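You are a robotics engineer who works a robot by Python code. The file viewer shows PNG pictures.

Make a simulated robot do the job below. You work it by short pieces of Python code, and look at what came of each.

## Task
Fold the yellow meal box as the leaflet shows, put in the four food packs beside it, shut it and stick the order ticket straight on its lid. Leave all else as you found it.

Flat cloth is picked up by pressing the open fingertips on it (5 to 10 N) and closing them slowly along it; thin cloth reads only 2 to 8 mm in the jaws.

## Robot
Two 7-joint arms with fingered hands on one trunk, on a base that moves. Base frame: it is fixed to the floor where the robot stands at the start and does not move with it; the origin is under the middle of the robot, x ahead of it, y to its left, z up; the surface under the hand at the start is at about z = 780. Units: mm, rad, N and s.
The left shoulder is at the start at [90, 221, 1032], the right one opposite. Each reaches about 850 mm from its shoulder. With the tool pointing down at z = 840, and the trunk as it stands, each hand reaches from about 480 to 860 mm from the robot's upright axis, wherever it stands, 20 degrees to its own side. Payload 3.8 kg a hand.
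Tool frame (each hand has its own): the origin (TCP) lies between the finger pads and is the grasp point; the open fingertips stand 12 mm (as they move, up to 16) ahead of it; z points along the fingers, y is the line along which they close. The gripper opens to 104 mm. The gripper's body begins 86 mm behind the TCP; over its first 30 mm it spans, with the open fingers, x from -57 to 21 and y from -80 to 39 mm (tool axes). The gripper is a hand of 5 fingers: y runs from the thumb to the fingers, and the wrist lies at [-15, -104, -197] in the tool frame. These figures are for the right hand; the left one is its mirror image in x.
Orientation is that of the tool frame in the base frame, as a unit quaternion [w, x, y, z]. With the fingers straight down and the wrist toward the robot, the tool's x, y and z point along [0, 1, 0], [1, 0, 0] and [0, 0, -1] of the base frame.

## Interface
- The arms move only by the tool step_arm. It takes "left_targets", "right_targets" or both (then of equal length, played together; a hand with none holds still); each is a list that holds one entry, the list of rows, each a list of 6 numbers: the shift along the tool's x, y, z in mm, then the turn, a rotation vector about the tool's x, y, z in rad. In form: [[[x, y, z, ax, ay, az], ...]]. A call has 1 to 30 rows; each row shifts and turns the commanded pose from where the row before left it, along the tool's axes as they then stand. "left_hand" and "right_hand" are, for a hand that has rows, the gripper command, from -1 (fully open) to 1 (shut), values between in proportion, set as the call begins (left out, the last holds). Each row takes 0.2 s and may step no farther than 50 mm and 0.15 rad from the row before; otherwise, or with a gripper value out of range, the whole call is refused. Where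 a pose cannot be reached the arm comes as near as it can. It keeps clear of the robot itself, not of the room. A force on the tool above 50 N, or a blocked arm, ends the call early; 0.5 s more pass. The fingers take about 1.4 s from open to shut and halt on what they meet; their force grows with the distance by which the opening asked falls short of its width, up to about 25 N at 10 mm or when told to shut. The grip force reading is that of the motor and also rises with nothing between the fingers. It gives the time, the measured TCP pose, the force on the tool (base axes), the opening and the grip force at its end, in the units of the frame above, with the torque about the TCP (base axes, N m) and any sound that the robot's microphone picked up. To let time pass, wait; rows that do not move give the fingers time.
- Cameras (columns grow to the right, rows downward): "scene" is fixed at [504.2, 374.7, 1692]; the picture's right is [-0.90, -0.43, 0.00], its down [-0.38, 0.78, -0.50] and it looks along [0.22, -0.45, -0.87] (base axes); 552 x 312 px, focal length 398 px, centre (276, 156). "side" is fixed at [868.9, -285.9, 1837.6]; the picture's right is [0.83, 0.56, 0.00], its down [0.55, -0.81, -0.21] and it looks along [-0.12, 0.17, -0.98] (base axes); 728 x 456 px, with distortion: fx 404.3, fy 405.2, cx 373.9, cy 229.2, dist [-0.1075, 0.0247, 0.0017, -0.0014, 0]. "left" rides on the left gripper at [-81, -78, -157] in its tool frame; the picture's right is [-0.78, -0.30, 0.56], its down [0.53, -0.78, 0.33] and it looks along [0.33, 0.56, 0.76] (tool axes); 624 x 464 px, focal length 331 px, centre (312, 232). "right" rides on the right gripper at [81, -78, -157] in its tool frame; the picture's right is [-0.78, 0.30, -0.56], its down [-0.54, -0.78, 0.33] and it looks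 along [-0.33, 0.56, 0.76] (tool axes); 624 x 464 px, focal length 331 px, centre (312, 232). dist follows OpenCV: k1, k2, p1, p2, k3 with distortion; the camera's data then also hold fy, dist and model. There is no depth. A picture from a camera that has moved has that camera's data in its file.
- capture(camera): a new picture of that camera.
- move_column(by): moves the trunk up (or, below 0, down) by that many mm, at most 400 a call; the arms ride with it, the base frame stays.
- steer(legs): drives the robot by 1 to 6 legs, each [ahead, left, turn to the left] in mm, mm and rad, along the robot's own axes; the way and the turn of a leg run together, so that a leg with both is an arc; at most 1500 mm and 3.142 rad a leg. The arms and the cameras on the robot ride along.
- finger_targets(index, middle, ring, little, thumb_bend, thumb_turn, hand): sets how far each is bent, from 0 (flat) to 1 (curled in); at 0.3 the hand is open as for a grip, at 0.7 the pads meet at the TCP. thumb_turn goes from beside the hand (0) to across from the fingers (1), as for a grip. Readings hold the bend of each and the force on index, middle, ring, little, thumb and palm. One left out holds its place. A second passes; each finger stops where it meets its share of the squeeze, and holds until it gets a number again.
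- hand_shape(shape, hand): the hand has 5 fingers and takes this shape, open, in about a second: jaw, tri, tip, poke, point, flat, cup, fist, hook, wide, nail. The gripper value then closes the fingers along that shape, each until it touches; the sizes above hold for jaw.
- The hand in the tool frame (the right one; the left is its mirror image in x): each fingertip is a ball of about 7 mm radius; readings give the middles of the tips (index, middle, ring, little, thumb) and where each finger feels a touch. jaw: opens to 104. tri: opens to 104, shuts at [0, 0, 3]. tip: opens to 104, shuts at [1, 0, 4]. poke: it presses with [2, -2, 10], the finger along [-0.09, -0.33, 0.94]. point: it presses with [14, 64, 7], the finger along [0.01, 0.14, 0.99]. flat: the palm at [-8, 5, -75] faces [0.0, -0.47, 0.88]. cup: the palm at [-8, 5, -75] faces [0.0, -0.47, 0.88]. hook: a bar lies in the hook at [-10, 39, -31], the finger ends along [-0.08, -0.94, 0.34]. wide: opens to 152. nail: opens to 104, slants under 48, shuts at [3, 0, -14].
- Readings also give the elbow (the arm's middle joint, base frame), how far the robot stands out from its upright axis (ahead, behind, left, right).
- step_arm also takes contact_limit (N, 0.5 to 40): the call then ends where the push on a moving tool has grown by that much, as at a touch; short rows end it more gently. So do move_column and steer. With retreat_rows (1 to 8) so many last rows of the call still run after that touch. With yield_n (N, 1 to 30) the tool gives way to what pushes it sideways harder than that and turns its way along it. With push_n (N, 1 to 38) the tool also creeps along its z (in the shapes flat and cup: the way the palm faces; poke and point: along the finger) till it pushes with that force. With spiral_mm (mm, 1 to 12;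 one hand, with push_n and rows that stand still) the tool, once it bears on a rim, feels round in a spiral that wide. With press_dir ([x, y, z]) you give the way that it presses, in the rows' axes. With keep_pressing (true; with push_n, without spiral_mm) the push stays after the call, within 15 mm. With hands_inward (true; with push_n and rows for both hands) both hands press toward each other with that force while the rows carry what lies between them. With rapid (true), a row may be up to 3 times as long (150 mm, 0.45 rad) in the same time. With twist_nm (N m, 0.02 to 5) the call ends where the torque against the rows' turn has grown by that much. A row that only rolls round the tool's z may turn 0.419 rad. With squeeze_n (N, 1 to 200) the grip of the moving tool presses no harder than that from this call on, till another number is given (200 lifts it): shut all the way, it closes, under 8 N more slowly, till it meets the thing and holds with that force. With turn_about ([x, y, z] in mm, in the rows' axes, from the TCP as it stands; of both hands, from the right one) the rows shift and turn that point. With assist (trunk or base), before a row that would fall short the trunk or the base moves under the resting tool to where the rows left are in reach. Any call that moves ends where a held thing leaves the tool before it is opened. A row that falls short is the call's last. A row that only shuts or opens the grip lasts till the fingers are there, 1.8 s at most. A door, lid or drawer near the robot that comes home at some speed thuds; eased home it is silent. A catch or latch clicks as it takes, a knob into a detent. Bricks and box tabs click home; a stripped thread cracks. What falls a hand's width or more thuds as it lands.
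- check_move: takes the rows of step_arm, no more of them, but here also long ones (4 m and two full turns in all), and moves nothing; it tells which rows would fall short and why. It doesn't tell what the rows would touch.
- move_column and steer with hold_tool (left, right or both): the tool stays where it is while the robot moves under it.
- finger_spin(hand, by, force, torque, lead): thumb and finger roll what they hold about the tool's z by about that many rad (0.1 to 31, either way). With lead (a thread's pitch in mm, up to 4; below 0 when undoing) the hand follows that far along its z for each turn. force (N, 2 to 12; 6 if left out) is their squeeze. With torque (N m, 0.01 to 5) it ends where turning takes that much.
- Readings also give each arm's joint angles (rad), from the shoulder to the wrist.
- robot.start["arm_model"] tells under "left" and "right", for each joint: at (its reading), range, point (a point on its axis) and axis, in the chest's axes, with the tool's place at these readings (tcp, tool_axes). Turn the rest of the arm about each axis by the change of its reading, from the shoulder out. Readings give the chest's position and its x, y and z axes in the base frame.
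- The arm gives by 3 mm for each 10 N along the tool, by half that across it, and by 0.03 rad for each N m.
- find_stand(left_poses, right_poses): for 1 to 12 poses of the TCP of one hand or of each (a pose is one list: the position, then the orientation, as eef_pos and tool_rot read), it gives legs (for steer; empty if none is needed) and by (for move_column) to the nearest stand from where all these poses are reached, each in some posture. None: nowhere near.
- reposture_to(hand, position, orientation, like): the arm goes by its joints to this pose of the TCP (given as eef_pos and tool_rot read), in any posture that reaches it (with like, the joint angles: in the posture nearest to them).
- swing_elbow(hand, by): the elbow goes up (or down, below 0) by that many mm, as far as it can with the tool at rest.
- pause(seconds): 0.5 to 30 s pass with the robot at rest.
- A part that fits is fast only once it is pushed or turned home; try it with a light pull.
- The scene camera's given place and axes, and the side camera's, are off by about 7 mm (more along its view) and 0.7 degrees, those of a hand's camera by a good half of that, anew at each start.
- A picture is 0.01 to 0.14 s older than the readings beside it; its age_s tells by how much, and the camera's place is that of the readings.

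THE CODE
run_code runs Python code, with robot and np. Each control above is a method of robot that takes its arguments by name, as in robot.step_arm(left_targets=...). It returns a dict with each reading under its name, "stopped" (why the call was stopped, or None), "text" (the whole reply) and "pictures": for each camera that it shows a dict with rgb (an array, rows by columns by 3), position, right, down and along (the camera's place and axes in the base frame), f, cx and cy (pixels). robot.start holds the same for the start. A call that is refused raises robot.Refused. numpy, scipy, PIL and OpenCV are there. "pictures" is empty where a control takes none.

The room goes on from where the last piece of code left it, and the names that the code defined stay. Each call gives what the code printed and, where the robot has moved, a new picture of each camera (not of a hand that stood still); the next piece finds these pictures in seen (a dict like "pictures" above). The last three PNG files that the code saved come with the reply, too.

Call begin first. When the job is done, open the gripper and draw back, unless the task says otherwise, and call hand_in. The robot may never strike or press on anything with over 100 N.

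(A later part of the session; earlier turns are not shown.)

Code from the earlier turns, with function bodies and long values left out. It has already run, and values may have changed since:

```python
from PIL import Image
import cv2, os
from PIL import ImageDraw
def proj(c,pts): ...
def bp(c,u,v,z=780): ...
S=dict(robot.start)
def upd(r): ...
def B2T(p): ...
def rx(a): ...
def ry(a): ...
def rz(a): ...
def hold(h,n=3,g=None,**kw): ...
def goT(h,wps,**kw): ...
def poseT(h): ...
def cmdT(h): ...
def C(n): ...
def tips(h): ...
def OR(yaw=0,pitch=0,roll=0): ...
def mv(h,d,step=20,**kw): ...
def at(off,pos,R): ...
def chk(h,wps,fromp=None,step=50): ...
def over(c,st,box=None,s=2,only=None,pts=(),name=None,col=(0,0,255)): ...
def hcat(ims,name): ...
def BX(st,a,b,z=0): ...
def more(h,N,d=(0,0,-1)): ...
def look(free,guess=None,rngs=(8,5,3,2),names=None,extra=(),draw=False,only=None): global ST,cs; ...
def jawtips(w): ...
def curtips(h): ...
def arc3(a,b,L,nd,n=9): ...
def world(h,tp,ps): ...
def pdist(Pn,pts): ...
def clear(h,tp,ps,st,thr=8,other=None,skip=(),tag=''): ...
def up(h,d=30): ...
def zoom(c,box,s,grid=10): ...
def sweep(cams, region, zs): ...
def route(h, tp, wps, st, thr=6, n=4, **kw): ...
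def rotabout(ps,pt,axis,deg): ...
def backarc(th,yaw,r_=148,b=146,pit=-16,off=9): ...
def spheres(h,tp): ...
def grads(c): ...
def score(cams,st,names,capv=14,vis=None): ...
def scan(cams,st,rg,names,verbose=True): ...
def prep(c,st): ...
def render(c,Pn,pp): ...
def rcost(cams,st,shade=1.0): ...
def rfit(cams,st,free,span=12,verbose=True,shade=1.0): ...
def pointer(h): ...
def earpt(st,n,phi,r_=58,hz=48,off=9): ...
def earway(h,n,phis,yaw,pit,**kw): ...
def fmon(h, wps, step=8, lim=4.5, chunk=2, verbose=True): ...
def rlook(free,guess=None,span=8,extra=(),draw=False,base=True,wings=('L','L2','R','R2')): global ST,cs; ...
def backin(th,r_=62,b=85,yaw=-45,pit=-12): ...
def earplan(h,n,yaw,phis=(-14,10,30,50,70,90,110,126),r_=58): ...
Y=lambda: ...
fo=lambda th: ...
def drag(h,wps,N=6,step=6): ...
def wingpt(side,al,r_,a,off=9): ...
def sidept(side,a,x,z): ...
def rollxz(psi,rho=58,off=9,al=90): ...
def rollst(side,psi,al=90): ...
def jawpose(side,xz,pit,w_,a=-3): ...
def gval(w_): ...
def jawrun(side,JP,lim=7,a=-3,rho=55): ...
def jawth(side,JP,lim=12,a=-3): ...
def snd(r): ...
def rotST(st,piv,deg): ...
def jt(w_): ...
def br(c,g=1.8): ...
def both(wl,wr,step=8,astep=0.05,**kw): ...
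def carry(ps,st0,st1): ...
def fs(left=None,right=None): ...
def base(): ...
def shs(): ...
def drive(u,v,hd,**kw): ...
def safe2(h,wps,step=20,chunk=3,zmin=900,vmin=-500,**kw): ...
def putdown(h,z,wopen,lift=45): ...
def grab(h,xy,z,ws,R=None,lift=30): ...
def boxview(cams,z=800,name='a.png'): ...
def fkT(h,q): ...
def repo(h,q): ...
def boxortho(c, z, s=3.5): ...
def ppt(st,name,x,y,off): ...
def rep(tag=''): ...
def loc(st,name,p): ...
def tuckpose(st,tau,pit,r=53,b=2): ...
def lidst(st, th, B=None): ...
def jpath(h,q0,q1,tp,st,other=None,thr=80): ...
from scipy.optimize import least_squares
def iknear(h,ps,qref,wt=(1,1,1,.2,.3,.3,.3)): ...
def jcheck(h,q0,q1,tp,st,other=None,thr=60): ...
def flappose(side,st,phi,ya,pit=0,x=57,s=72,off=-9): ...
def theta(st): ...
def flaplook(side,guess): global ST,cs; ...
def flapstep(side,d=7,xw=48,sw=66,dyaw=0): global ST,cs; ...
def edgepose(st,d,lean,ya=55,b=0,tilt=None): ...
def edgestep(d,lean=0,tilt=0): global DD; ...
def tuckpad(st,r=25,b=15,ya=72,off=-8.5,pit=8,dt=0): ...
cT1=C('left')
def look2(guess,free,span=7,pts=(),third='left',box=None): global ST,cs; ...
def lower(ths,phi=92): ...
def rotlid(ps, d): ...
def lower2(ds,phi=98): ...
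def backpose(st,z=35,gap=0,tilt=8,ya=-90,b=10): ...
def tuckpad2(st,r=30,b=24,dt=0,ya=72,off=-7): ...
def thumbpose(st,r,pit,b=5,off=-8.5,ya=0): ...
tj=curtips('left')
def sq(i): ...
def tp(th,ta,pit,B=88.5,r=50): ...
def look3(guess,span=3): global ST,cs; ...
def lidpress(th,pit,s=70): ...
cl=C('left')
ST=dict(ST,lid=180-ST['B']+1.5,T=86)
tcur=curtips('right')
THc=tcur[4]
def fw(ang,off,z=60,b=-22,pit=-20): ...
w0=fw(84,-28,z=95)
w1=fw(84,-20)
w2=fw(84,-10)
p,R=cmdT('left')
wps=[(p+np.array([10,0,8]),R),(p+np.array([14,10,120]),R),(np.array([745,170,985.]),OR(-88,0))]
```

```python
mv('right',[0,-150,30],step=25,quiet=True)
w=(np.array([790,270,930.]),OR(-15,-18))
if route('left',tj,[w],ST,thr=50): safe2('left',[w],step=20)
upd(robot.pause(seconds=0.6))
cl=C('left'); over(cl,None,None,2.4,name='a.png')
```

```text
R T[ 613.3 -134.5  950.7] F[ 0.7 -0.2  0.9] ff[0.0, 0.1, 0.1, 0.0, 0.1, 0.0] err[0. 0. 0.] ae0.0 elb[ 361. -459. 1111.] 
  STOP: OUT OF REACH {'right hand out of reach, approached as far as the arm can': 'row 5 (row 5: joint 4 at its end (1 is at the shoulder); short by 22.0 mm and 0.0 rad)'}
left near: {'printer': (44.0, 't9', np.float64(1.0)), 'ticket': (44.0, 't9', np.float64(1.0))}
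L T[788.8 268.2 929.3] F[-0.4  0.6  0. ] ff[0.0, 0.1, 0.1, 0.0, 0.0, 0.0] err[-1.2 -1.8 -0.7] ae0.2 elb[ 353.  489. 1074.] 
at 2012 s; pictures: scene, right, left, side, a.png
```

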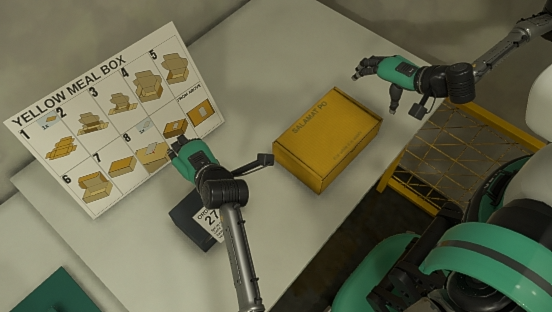

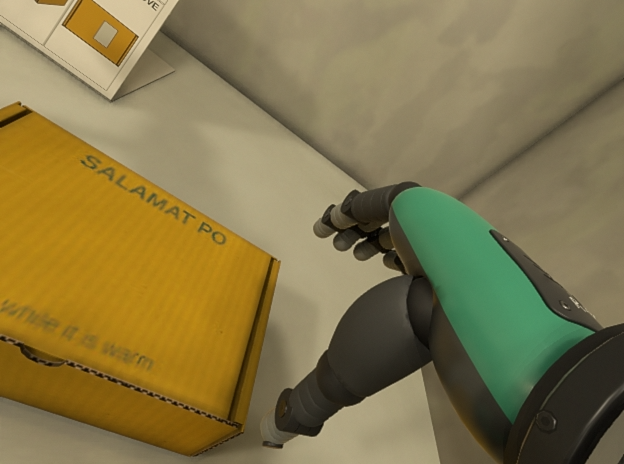

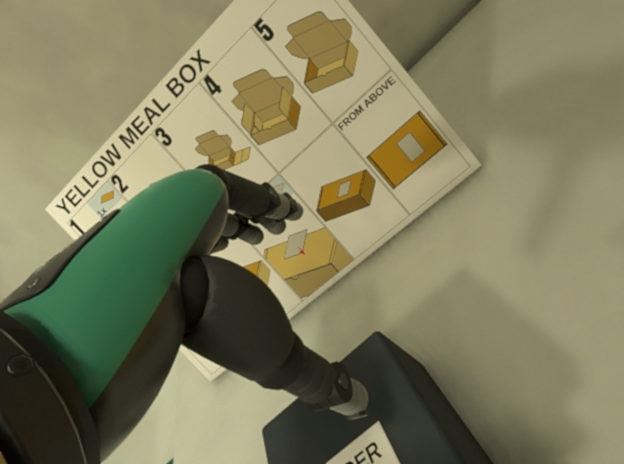

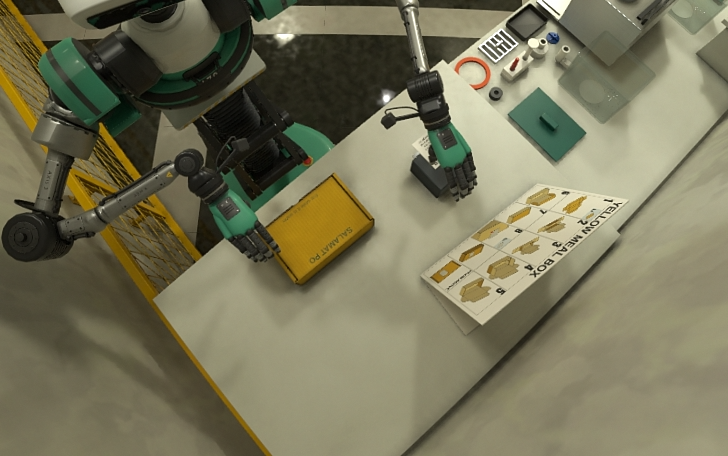

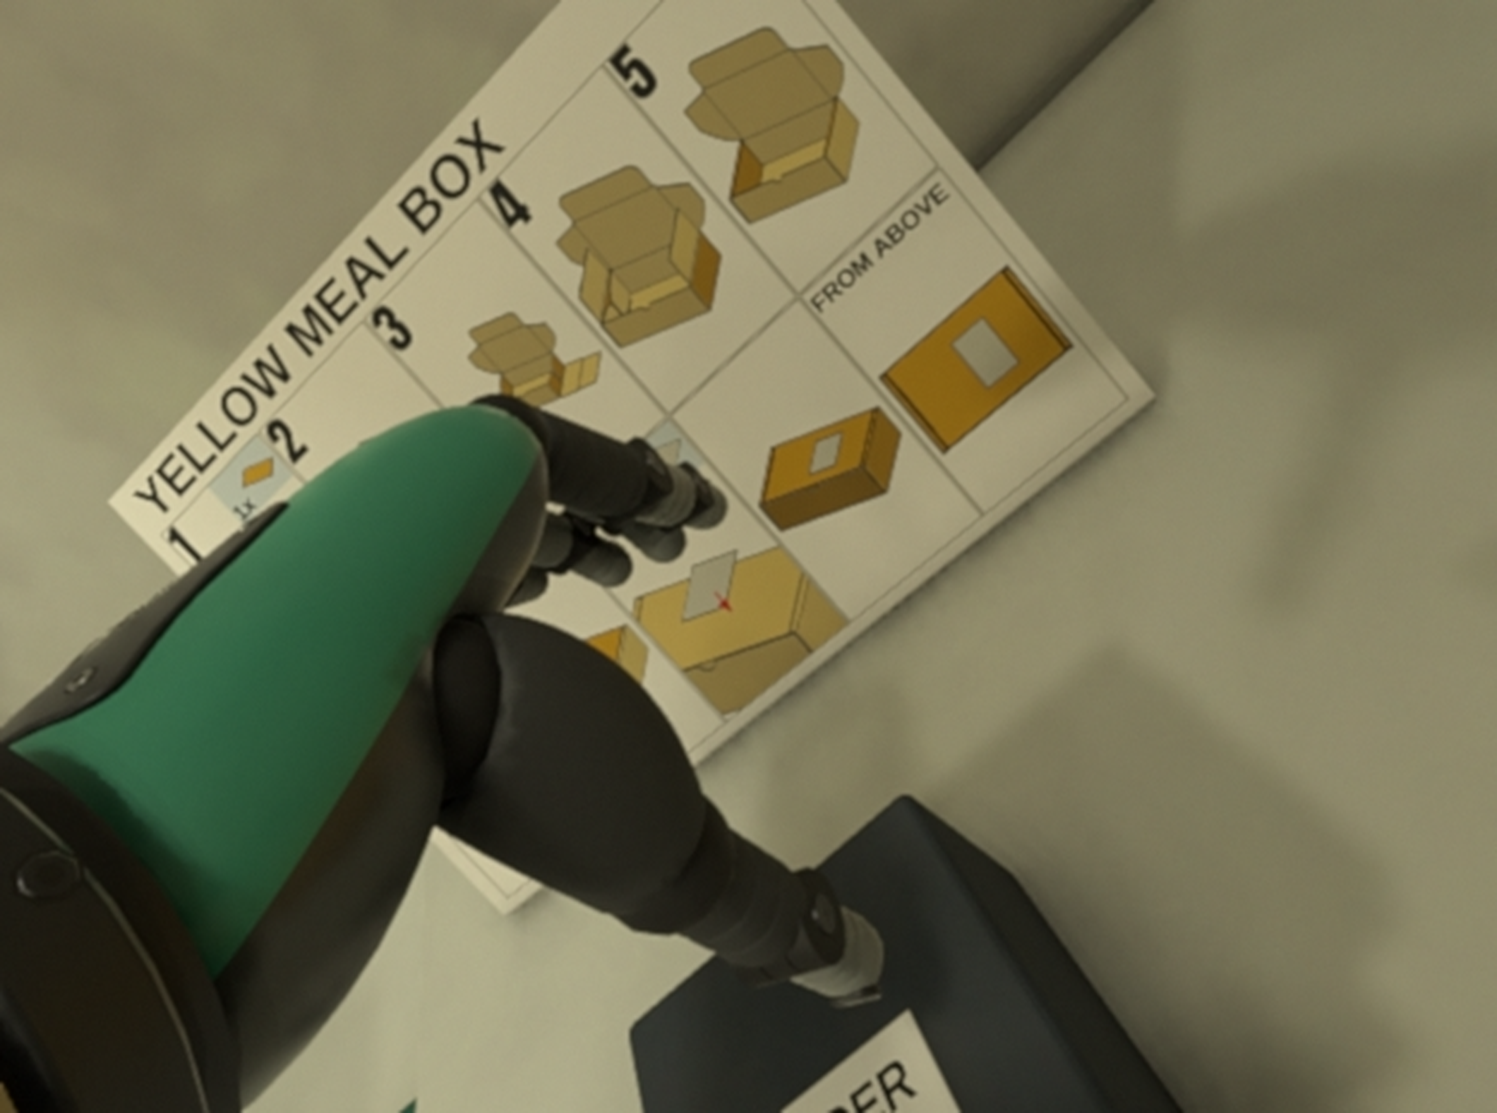

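```python
src=np.float32([[881,376],[1007,266],[1072,347],[945,453]])/2.4
Wb,Hb=250,164; k=4; m=30
dst=np.float32([[0,0],[Wb,0],[Wb,Hb],[0,Hb]]); Hm=cv2.getPerspectiveTransform(src-0.5,(dst+m)*k)
im=cv2.warpPerspective(cl['rgb'].astype(np.uint8),Hm,((Wb+2*m)*k,(Hb+2*m)*k),flags=cv2.INTER_CUBIC); Image.fromarray(im).save('a.png')
tk=np.float32([[951,344],[983,316],[1019,362],[987,390]])/2.4-0.5
q=cv2.perspectiveTransform(tk[None],Hm)[0]/k-m-[Wb/2,Hb/2]; print(q.round(1),q.mean(0))
over(cT1,None,(220,250,420,460),5,name='b.png'); print(cT1['position'])
```

```text
[[-11.4 -46.9]
 [ 51.9 -47.3]
 [ 50.4  45.9]
 [-13.4  47.1]] [19.38 -0.32]
[ 569.87  375.05 1077.59]
at 2012 s; pictures: a.png, b.png
```

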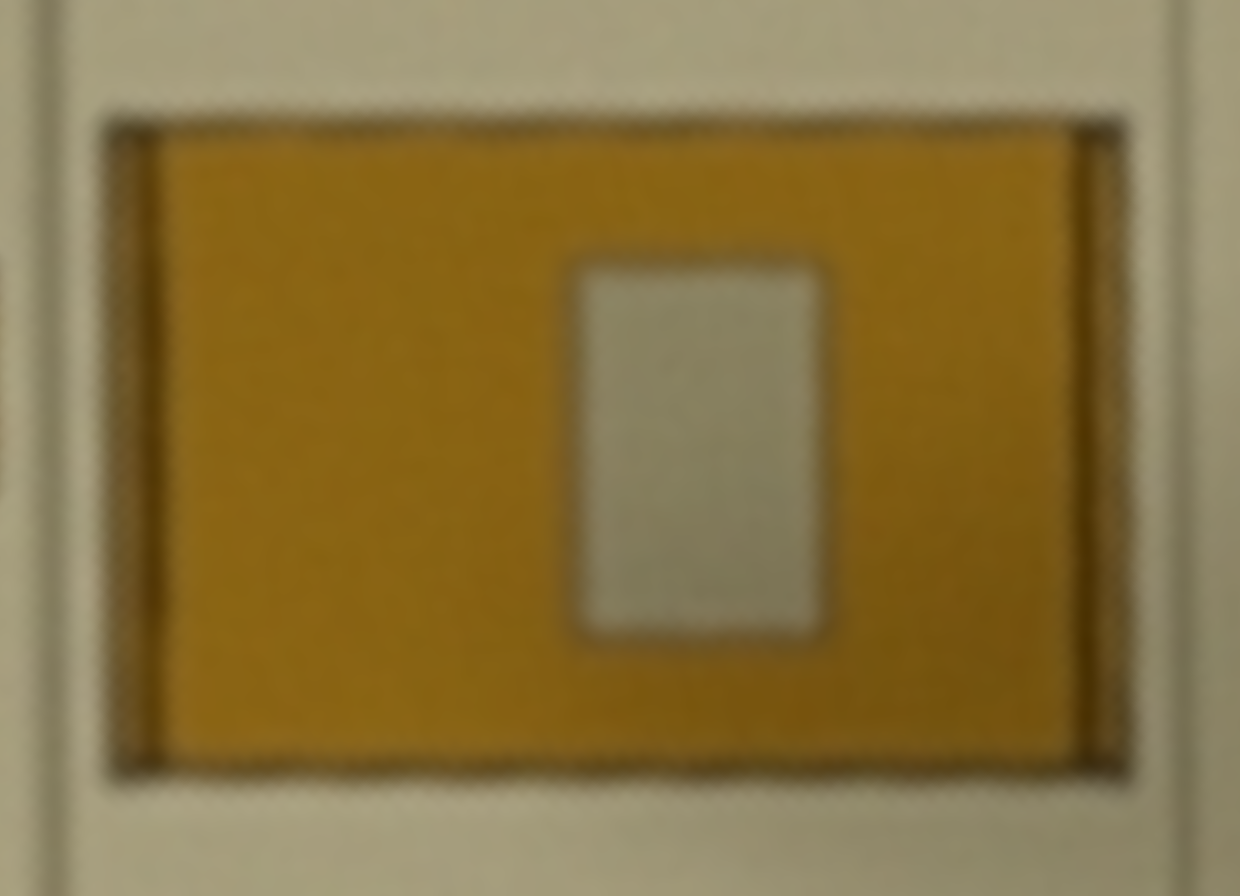

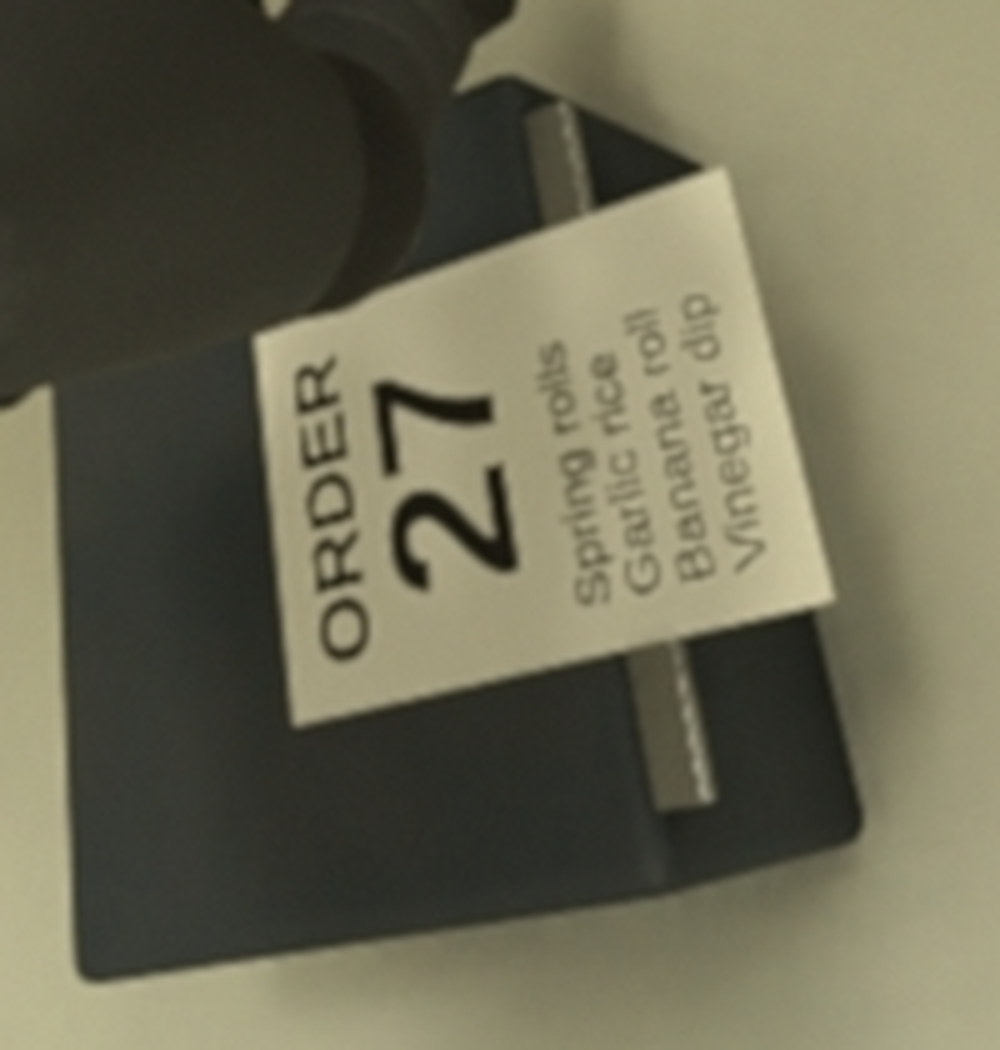

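```python
if chk('left',[(cmdT('left')[0]+np.array([0,0,55]),cmdT('left')[1])]): mv('left',[0,0,55],quiet=True)
b=base(); drive(b[0]-95,b[1],b[2])
RU=np.array([[0,-1,0],[0,0,-1],[1,0,0]],float).T   # columns: tool x,y,z  (palm up, fingers ahead)
def PU(yaw=0,pit=0): return rz(yaw)@ry(pit)@RU
print(RU, np.linalg.det(RU))
q0=np.array(S['left_joint angles']); print(q0)
for nm,ps in (('pre',(np.array([590,326,875.]),PU(0,0))),('grasp',(np.array([662,326,857.]),PU(0,0))),('lid',(np.array([615,-50,884.]),PU(-2,17)))):
    for qr in (q0,np.array([0.6,0.5,-0.5,1.8,-1.2,-0.5,0.]),np.array([0.6,0.5,-0.5,1.8,0,0.5,-1.5]),np.array([0.6,0.5,-0.5,1.8,1.5,-0.5,2.5])):
        q,e=iknear('left',ps,qr); print(nm,q.round(2),round(e,1),'elbow',fkT('left',q)[2][3].round())
    clear('left',jawtips(0),ps,ST,thr=25)
```

```text
stopped None None [] [82.3 13.3 -2.9] [array([ 140.,  231., 1154.]), array([ 117., -211., 1153.])]
L T[696.9 271.1 983.9] F[0.  0.7 0.2] ff[0.0, 0.1, 0.1, 0.1, 0.1, 0.0] err[0. 0. 0.] ae0.0 elb[ 266.  490. 1094.] 
R T[ 518.5 -133.8  950.7] F[-0.9 -0.   0.4] ff[0.1, 0.0, 0.0, 0.0, 0.0, 0.0] err[0. 0. 0.] ae0.0 elb[ 272. -459. 1109.] 
[[ 0.  0.  1.]
 [-1.  0.  0.]
 [ 0. -1.  0.]] 1.0
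[ 1.04  1.22 -0.84  1.88  0.99 -0.84  0.49]
pre [ 0.71  1.53 -1.18  2.27  0.06 -0.78 -1.6 ] 0.0 elbow [ 185.  520. 1127.]
pre [ 0.29  1.52 -0.76  2.27  0.06 -0.78 -1.63] 0.0 elbow [ 182.  520. 1122.]
pre [ 0.29  1.52 -0.75  2.27  0.06 -0.78 -1.63] 0.0 elbow [ 181.  520. 1122.]
pre [-0.15  0.07  0.29  2.27  0.29 -1.09  2.99] 0.0 elbow [ 88. 261. 866.]
 l reach 317 
grasp [ 0.77  1.31 -1.14  2.    0.19 -0.73 -1.8 ] 0.0 elbow [ 224.  502. 1080.]
grasp [ 0.29  1.17 -0.57  2.    0.25 -0.77 -2.06] 0.0 elbow [ 198.  491. 1031.]
grasp [ 0.21  1.11 -0.46  2.    0.26 -0.79 -2.15] 0.0 elbow [ 190.  485. 1016.]
grasp [ 0.08  0.09  0.24  2.    0.24 -1.05  2.99] 0.0 elbow [154. 264. 862.]
 l reach 386 printer:m8:5 ticket:m8:-7
lid [ 1.1   0.24 -1.3   1.75  0.39 -1.62 -1.82] 0.0 elbow [386. 259. 996.]
lid [ 0.69  0.02 -0.9   1.75 -0.05 -1.69 -2.23] 0.0 elbow [309. 206. 915.]
lid [ 0.68  0.02 -0.89  1.75 -0.06 -1.69 -2.24] 0.0 elbow [307. 205. 914.]
lid [ 0.14 -0.39 -0.37  1.97 -0.33 -1.39  2.99] 78.8 elbow [163. 108. 888.]
 l reach 444 F:m4:-9 lid:m5:-8 T:m4:-5
at 2014 s; pictures: scene, right, left, side
```

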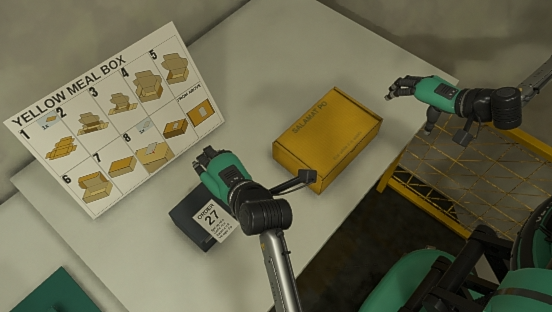

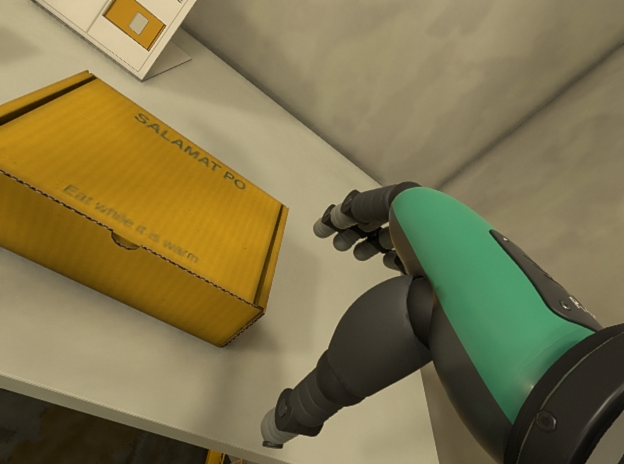

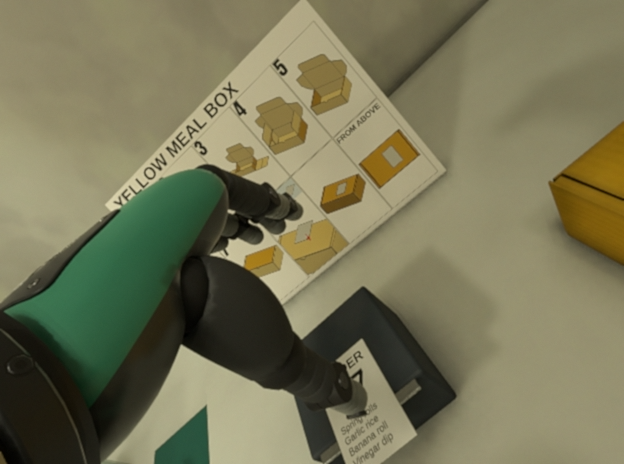

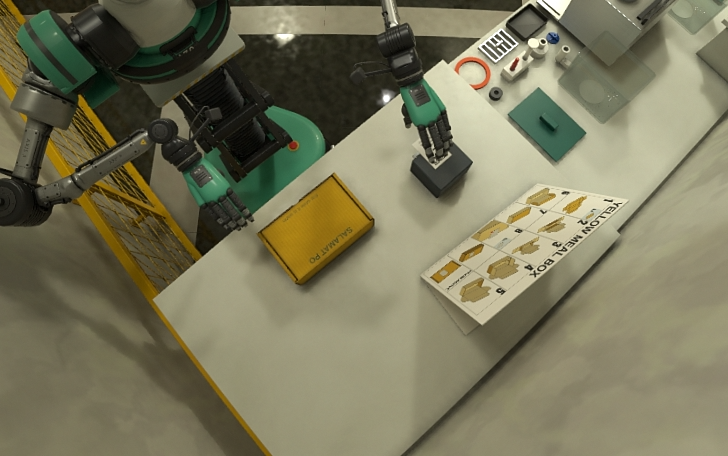

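```python
ps=(np.array([655,300,975.]),PU(-5,10))
q1,e=iknear('left',ps,np.array([0.77,1.31,-1.14,2.,0.19,-0.73,-1.8])); print(q1.round(2),e)
dev,worst=jcheck('left',q0,q1,tj,ST,other=('right',curtips('right'),poseT('right')))
if e<2 and dev<150 and min(worst.values(),default=99)>25:
    repo('left',q1)
    hold('left',6,g=gval(24)); print(curtips('left'))
cs=[C('side'),C('scene'),C('left')]
hcat([over(cs[0],None,(330,20,560,230),2.6),over(cs[1],None,(130,120,330,312),2.8),over(cs[2],None,None,1.3)],'a.png')
```

```text
[ 0.98  1.39 -0.94  2.15  0.89 -1.02 -2.3 ] 0.003946241549617914
dev 35.0 zmin 968.0 {'printer': 57.0, 'ticket': 50.0}
L T[656.6 300.9 974.3] F[-0.1  0.4 -0.7] ff[0.1, 0.1, 0.1, 0.1, 0.0, 0.0] err[0. 0. 0.] ae0.0 elb[ 228.  511. 1119.] 
[1.054, 1.407, -1.002, 2.166, 0.904, -1.012, -2.29]
L T[656.8 301.  974.3] F[ 0.5  0.  -0.5] ff[0.1, 0.0, 0.1, 0.0, 0.1, 0.0] err[0.2 0.1 0. ] ae0.1 elb[ 228.  511. 1119.] 
[[  5.7  19.4   3.7]
 [-10.8  19.4   4. ]
 [-28.6  19.6   0.4]
 [-42.9  22.  -12.1]
 [  0.6 -19.4   3.7]]
at 2020 s; pictures: scene, left, side, a.png
```

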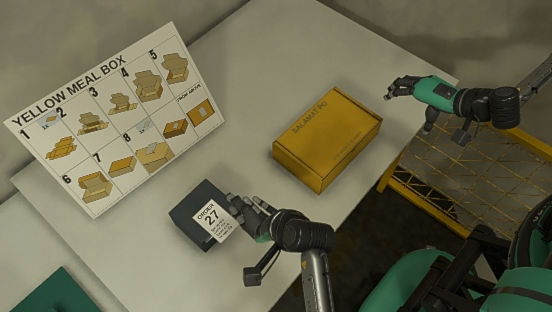

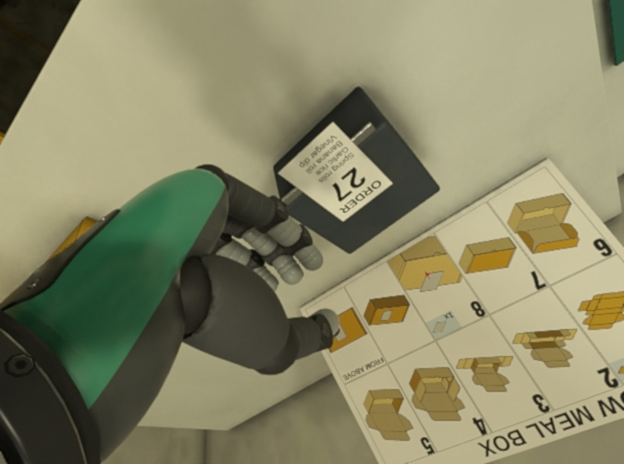

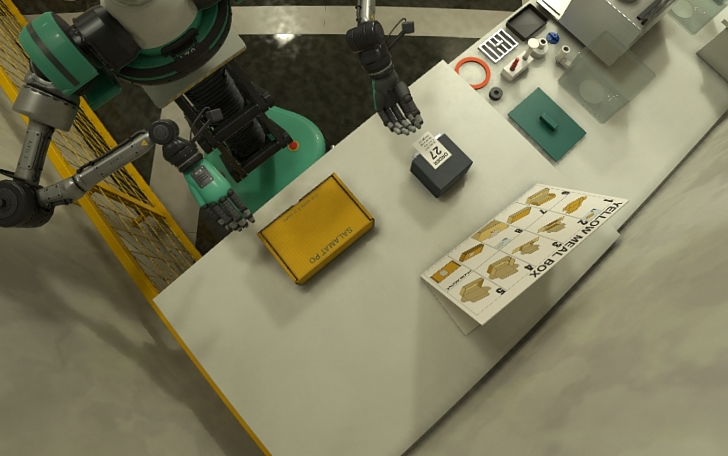

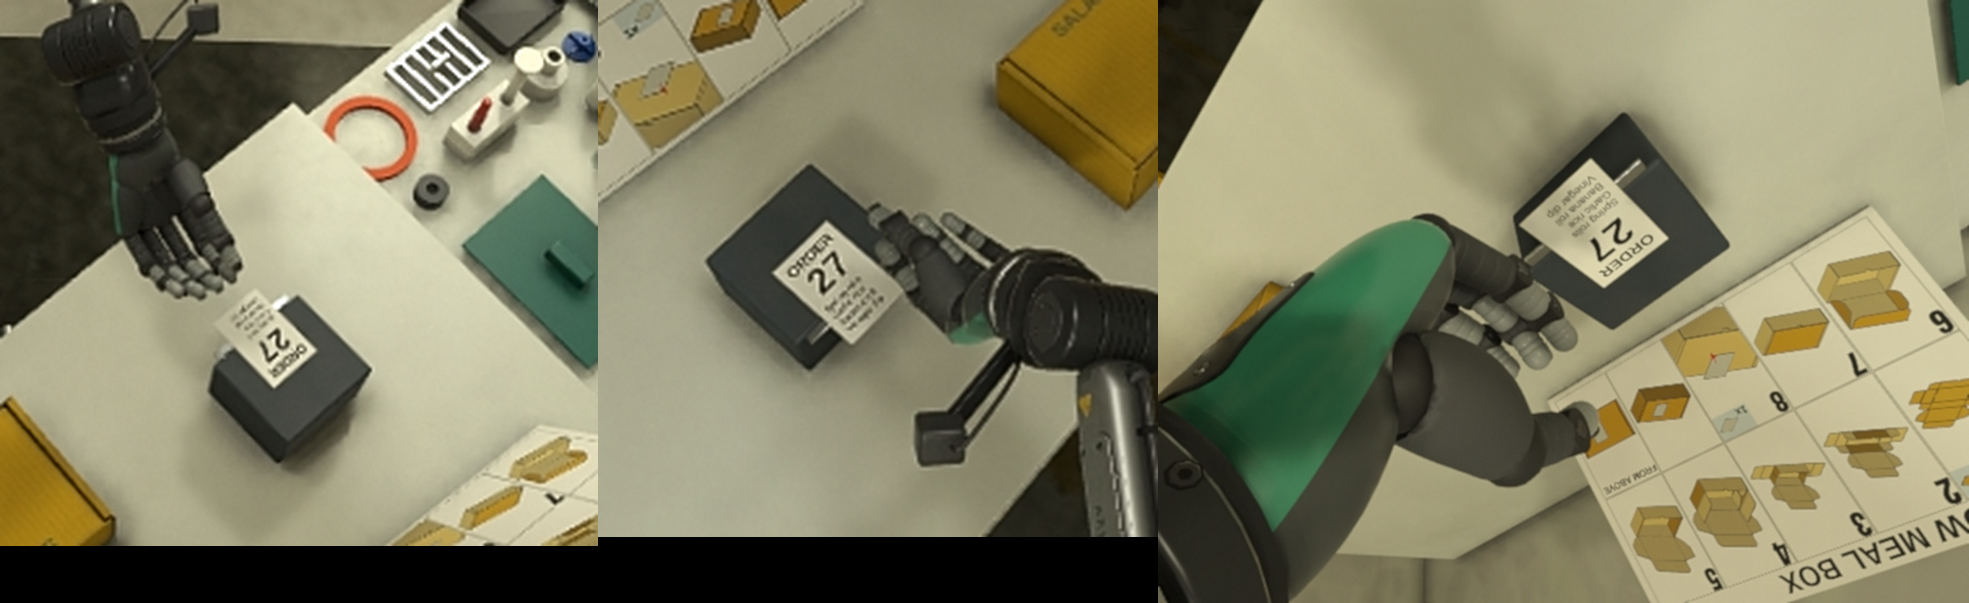

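```python
cT2=cs[2]; tj24=curtips('left')
wps=[(np.array([600,322,950.]),PU(0,5)),(np.array([605,324,866.]),PU(0,0))]
if route('left',tj24,wps,ST,thr=30): safe2('left',wps,step=15)
upd(robot.pause(seconds=0.6)); cT3=C('left'); cS=C('side'); cC=C('scene')
from scipy.ndimage import map_coordinates, gaussian_filter
def tcorn(x):
    u,v,z,ya,pi,ro,L,W=x; R=rz(ya)@ry(pi)@rx(ro)
    return np.array([u,v,z])+np.array([[-L/2,-W/2,0],[L/2,-W/2,0],[L/2,W/2,0],[-L/2,W/2,0]])@R.T
def tfit(cams,x0,free,rngs=(5,3,2),masks=None,chan=None,thr=2.0):
    x=np.array(x0,float); free=list(free)
    G=[gaussian_filter((c['rgb'].astype(float)@np.array(chan or [.2,.3,.5])),0.7) for c in cams]
    for rg in rngs:
        obs=[]; Cn=tcorn(x)
        for ci,(c,g) in enumerate(zip(cams,G)):
            cen=proj(c,Cn.mean(0))
            for e in range(4):
                for t in np.linspace(.06,.94,23):
                    P=Cn[e]+t*(Cn[(e+1)%4]-Cn[e]); q=proj(c,P); q2=proj(c,P+.01*(Cn[(e+1)%4]-Cn[e])); d=(q2-q)/np.linalg.norm(q2-q); n=np.array([-d[1],d[0]])
                    if n@(q-cen)<0: n=-n
                    if not(4<q[0]<g.shape[1]-4 and 4<q[1]<g.shape[0]-4): continue
                    if masks and masks[ci] and masks[ci](e,t): continue
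                    s=np.arange(-rg,rg+.01,.25); pr=map_coordinates(g,[(q[1]-.5+s*n[1]),(q[0]-.5+s*n[0])],order=1); gr=-np.gradient(pr,s); i=np.argmax(gr)
                    if gr[i]<thr or i in(0,len(s)-1): continue
                    k=slice(max(i-3,0),i+4); w=np.maximum(gr[k]-gr[i]*.6,0); obs.append((ci,e,t,q+n*(s[k]@w/w.sum()),n))
        def res(y):
            xx=x.copy(); xx[free]=y; Cn=tcorn(xx)
            return np.array([(proj(cams[ci],Cn[e]+t*(Cn[(e+1)%4]-Cn[e]))-q)@n for ci,e,t,q,n in obs])
        sol=least_squares(res,x[free],loss='cauchy',f_scale=0.5); x[free]=sol.x
    print('ticket',x.round(1),'n',len(obs),'med',np.median(abs(sol.fun)).round(2)); return x
def tover(c,x,s=4,m=30,pts=()):
    q=proj(c,tcorn(x)); box=(int(max(q[:,0].min()-m,0)),int(max(q[:,1].min()-m,0)),int(q[:,0].max()+m),int(q[:,1].max()+m)); s=560/(box[3]-box[1])
    im=over(c,None,box,s,pts=pts); d=ImageDraw.Draw(im,'RGBA'); d.line([tuple(z) for z in (np.r_[q,q[:1]]-box[:2])*s],fill=(255,0,0,140),width=1); return im
TK=np.array([701.5,326.5,857,0,0,0,91,61.])
hcat([tover(c,TK) for c in (cT1,cT2,cT3)],'a.png')
TK=tfit([cT1,cT2,cT3,cS,cC],TK,range(8),rngs=(7,4,2))
hcat([tover(c,TK) for c in (cT1,cT2,cT3)],'b.png')
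for c in (cT1,cT2,cT3): tfit([c],TK,[0,1,2,3])
```

```text
L T[605.4 323.1 865.6] F[-0.8  0.1  0. ] ff[0.1, 0.0, 0.0, 0.1, 0.0, 0.0] err[ 0.4 -0.9 -0.4] ae0.4 elb[ 198.  515. 1114.] 
ticket [702.2 327.2 854.5  -0.7  -0.9  -0.2  90.9  60.5] n 415 med 0.31
ticket [701.9 324.5 855.3  -0.5  -0.9  -0.2  90.9  60.5] n 92 med 0.18
ticket [702.2 327.1 853.2  -0.7  -0.9  -0.2  90.9  60.5] n 92 med 0.22
ticket [700.7 327.2 855.   -0.6  -0.9  -0.2  90.9  60.5] n 89 med 0.17
at 2025 s; pictures: scene, left, side, b.png
```

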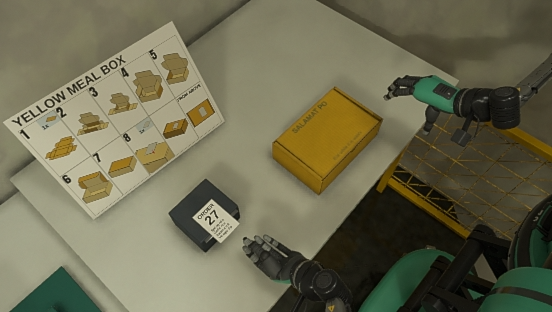

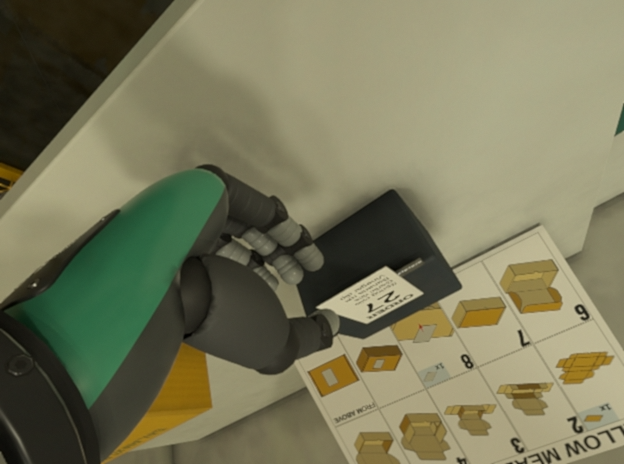

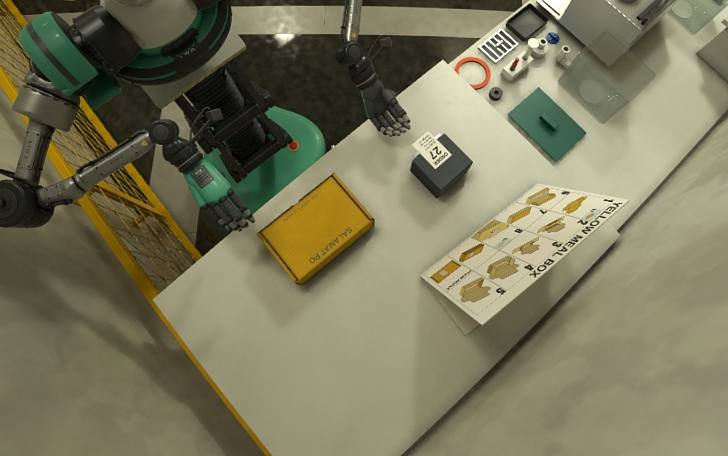

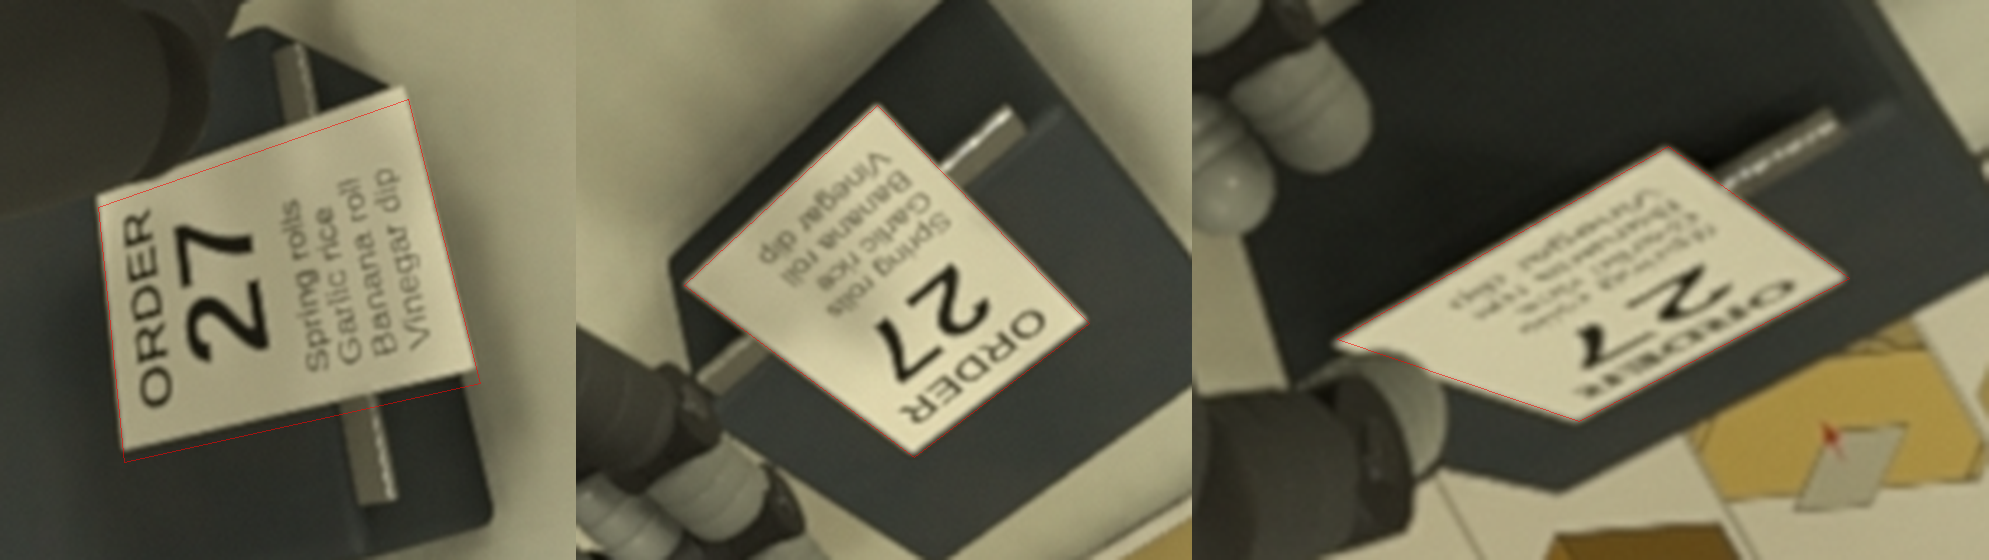

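```python
over(cT2,None,(270,100,400,220),7,name='b.png')
for px in ((372,124),(352,138),(290,191)): print(bp(cT2,*px,z=853).round(1))
wps=[(np.array([635,330,854.7]),PU(-0.6,0)),(np.array([660.5,330,854.7]),PU(-0.6,0))]
if route('left',tj24,wps,ST,thr=15): fmon('left',wps,step=5,lim=1.2)
upd(robot.pause(seconds=0.5)); print(tips('left').round(1))
c=C('left'); hcat([tover(c,TK,m=50,pts=tips('left')),over(C('scene'),None,(170,180,290,280),5.6)],'a.png')
```

```text
[682.5 377.9 853. ]
[679.8 359.6 853. ]
[677.7 290.4 853. ]
left near: {'ticket': (8.0, 'm8', np.float64(1.5)), 'printer': (7.0, 'm8', np.float64(2.0))}
left forces [0.1, 0.1, 0.1, 0.1, 0.1, 0.1, 0.1]
[[663.5 334.3 835.4]
 [663.6 317.8 835.4]
 [659.8 300.  835.3]
 [647.1 285.9 832.9]
 [663.5 329.3 874.2]]
at 2032 s; pictures: scene, left, side, b.png, a.png
```

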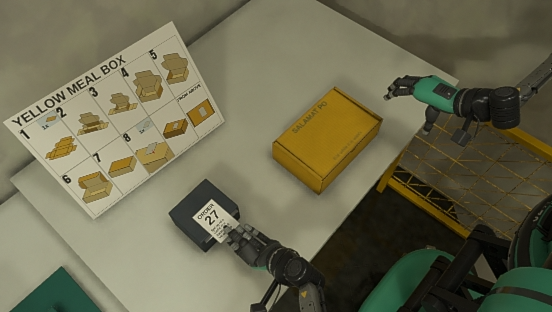

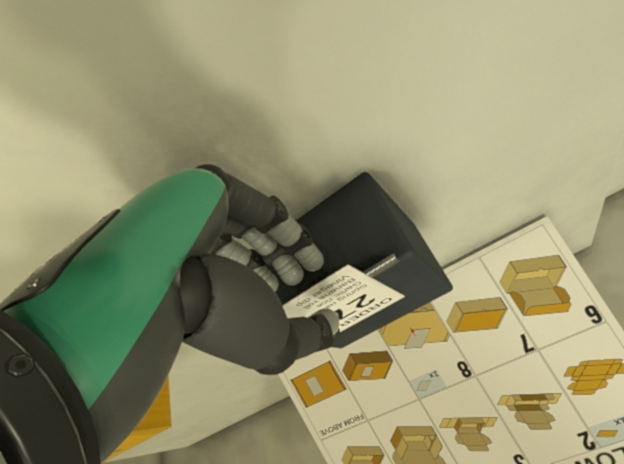

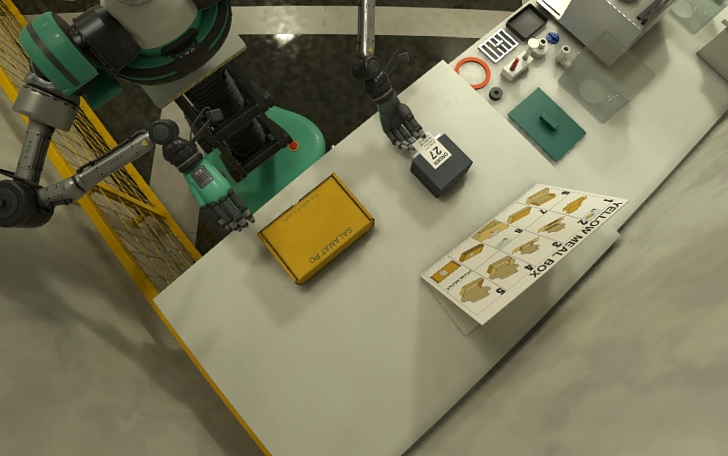

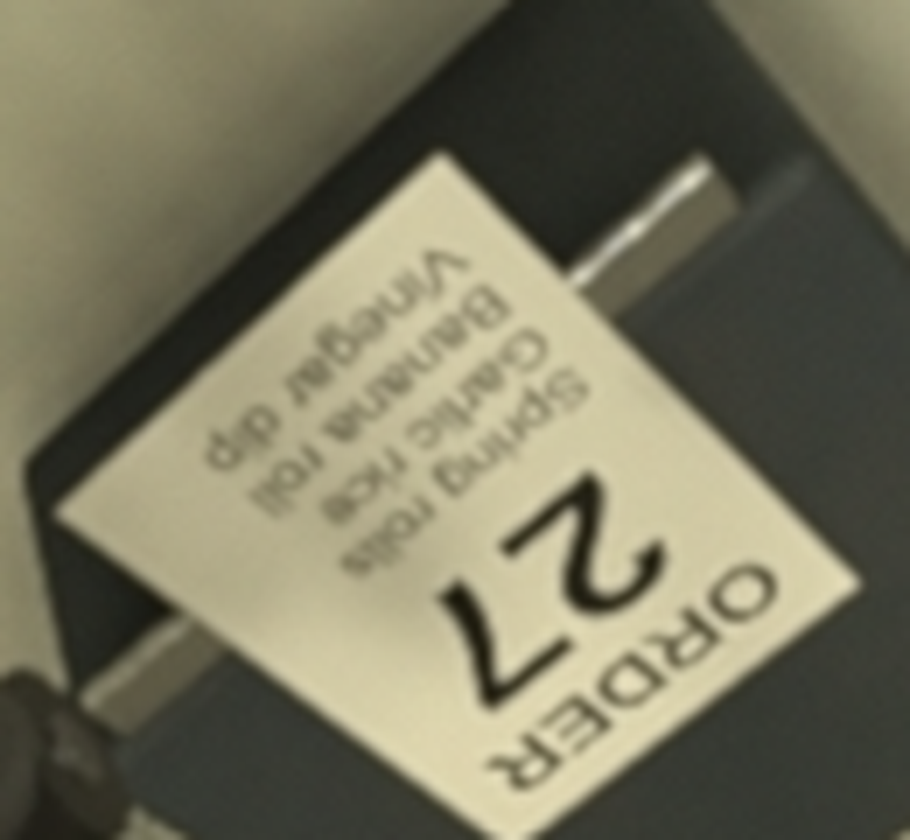

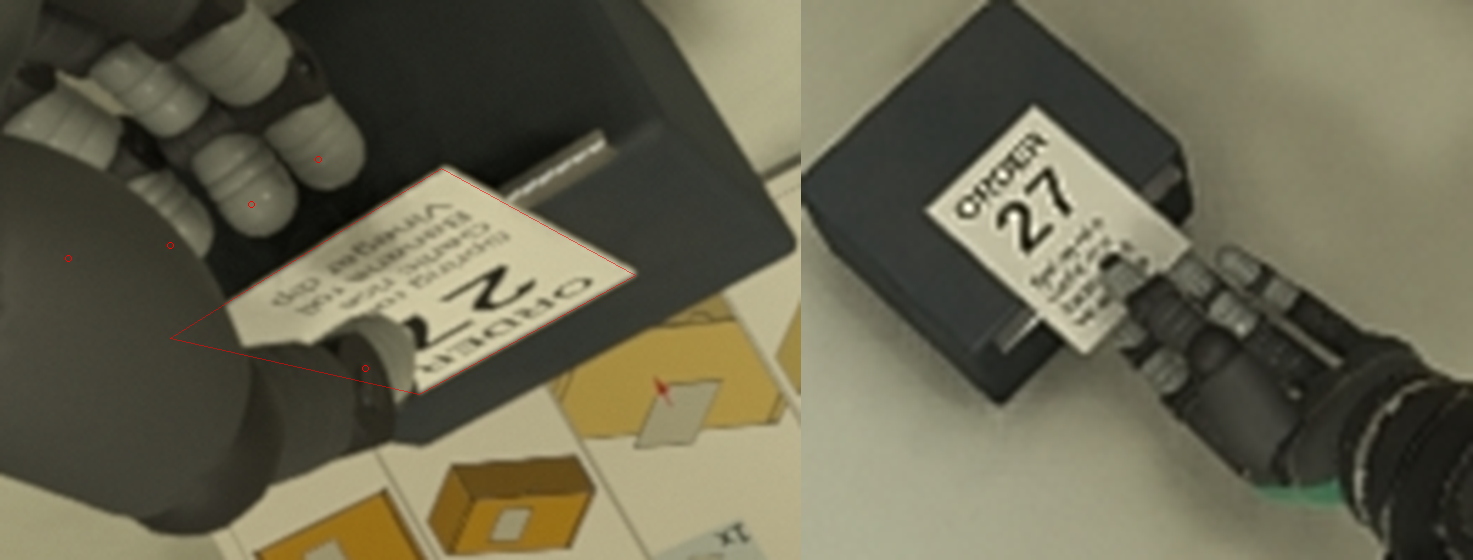

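```python
mv('left',[3,0,0],quiet=True)
hold('left',4,g=gval(8),quiet=True); print(S['left_finger forces'],tips('left').round(1)[[0,1,2,4]].tolist())
c0=C('left')
hold('left',6,g=1.0,squeeze_n=10); r=upd(robot.pause(seconds=0.6)); print(S['left_finger forces'],S['left_width'],S['left_grasp_force'],B2T(r['left_mean force']).round(1),tips('left').round(1).tolist(),snd(r))
c=C('left'); hcat([tover(c0,TK,m=50),tover(c,TK,m=50),over(C('scene'),None,(170,180,290,280),5.6)],'a.png')
```

```text
[0.1, 0.0, 0.1, 0.0, 0.0, 0.1] [[666.1, 332.8, 845.6], [665.7, 316.6, 845.2], [660.7, 299.9, 843.5], [664.8, 326.8, 867.2]]
L T[661.8 327.5 855.6] F[-0.5 -0.2  0. ] ff[7.2, 1.5, 1.2, 0.0, 10.0, 0.1] err[-1.7 -2.5  0.9] ae0.3 elb[ 225.  505. 1086.] [[-5.8, -0.9, 4.3], [9.6, -2.1, 3.0], [26.8, -4.7, -0.3], None, [-0.3, -1.8, 3.6]]
[7.3, 1.6, 1.1, 0.1, 10.1, 0.0] 0.1 10.1 [-0.4  0.1  0.2] [[666.4, 333.5, 851.5], [665.8, 316.5, 852.1], [660.8, 299.5, 854.2], [649.2, 285.2, 853.9], [664.1, 327.6, 862.6]] []
at 2036 s; pictures: scene, left, side
```

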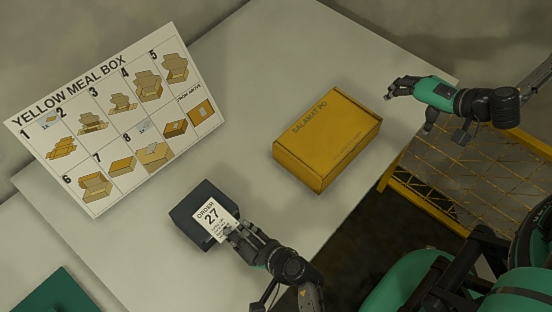

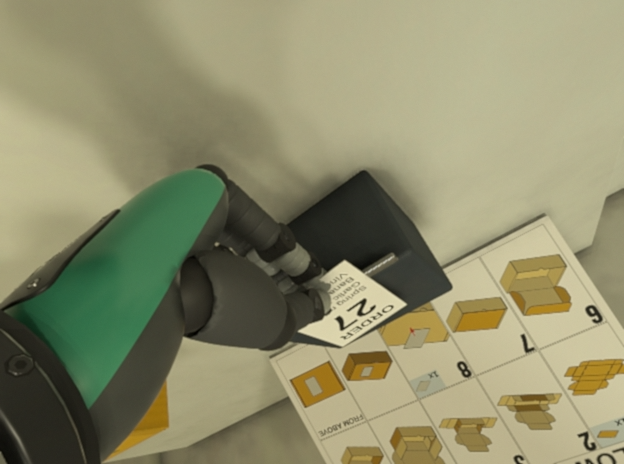

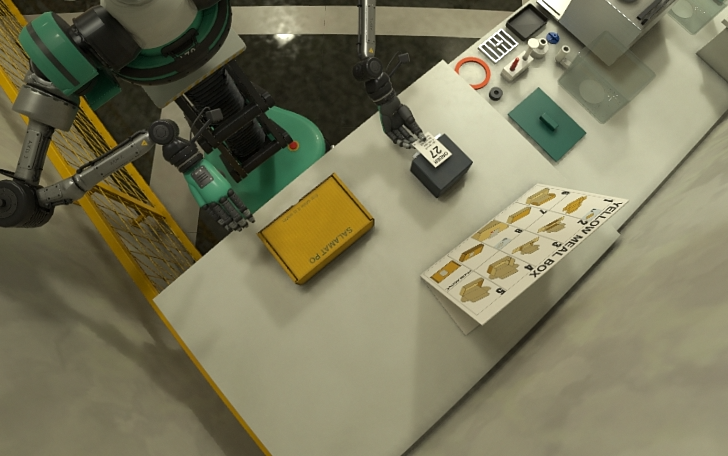

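```python
cS=C('side'); cC=C('scene')
hcat([tover(c0,TK,m=50),tover(c,TK,m=50),over(cC,None,(170,180,290,280),5.6)],'b.png')
TK2=tfit([c,cS,cC],TK+np.array([-2,0,9,0,-9,-3,0,0]),range(6),rngs=(7,4,2),masks=[lambda e,t:e==3 or(e==0 and t<.5)]*3)
hcat([tover(x,TK2,m=20) for x in (c,cS,cC)],'a.png')
```

```text
ticket [702.  327.4 858.5  -1.6  -5.8  -5.8  90.9  60.5] n 170 med 0.31
at 2036 s; pictures: a.png
```

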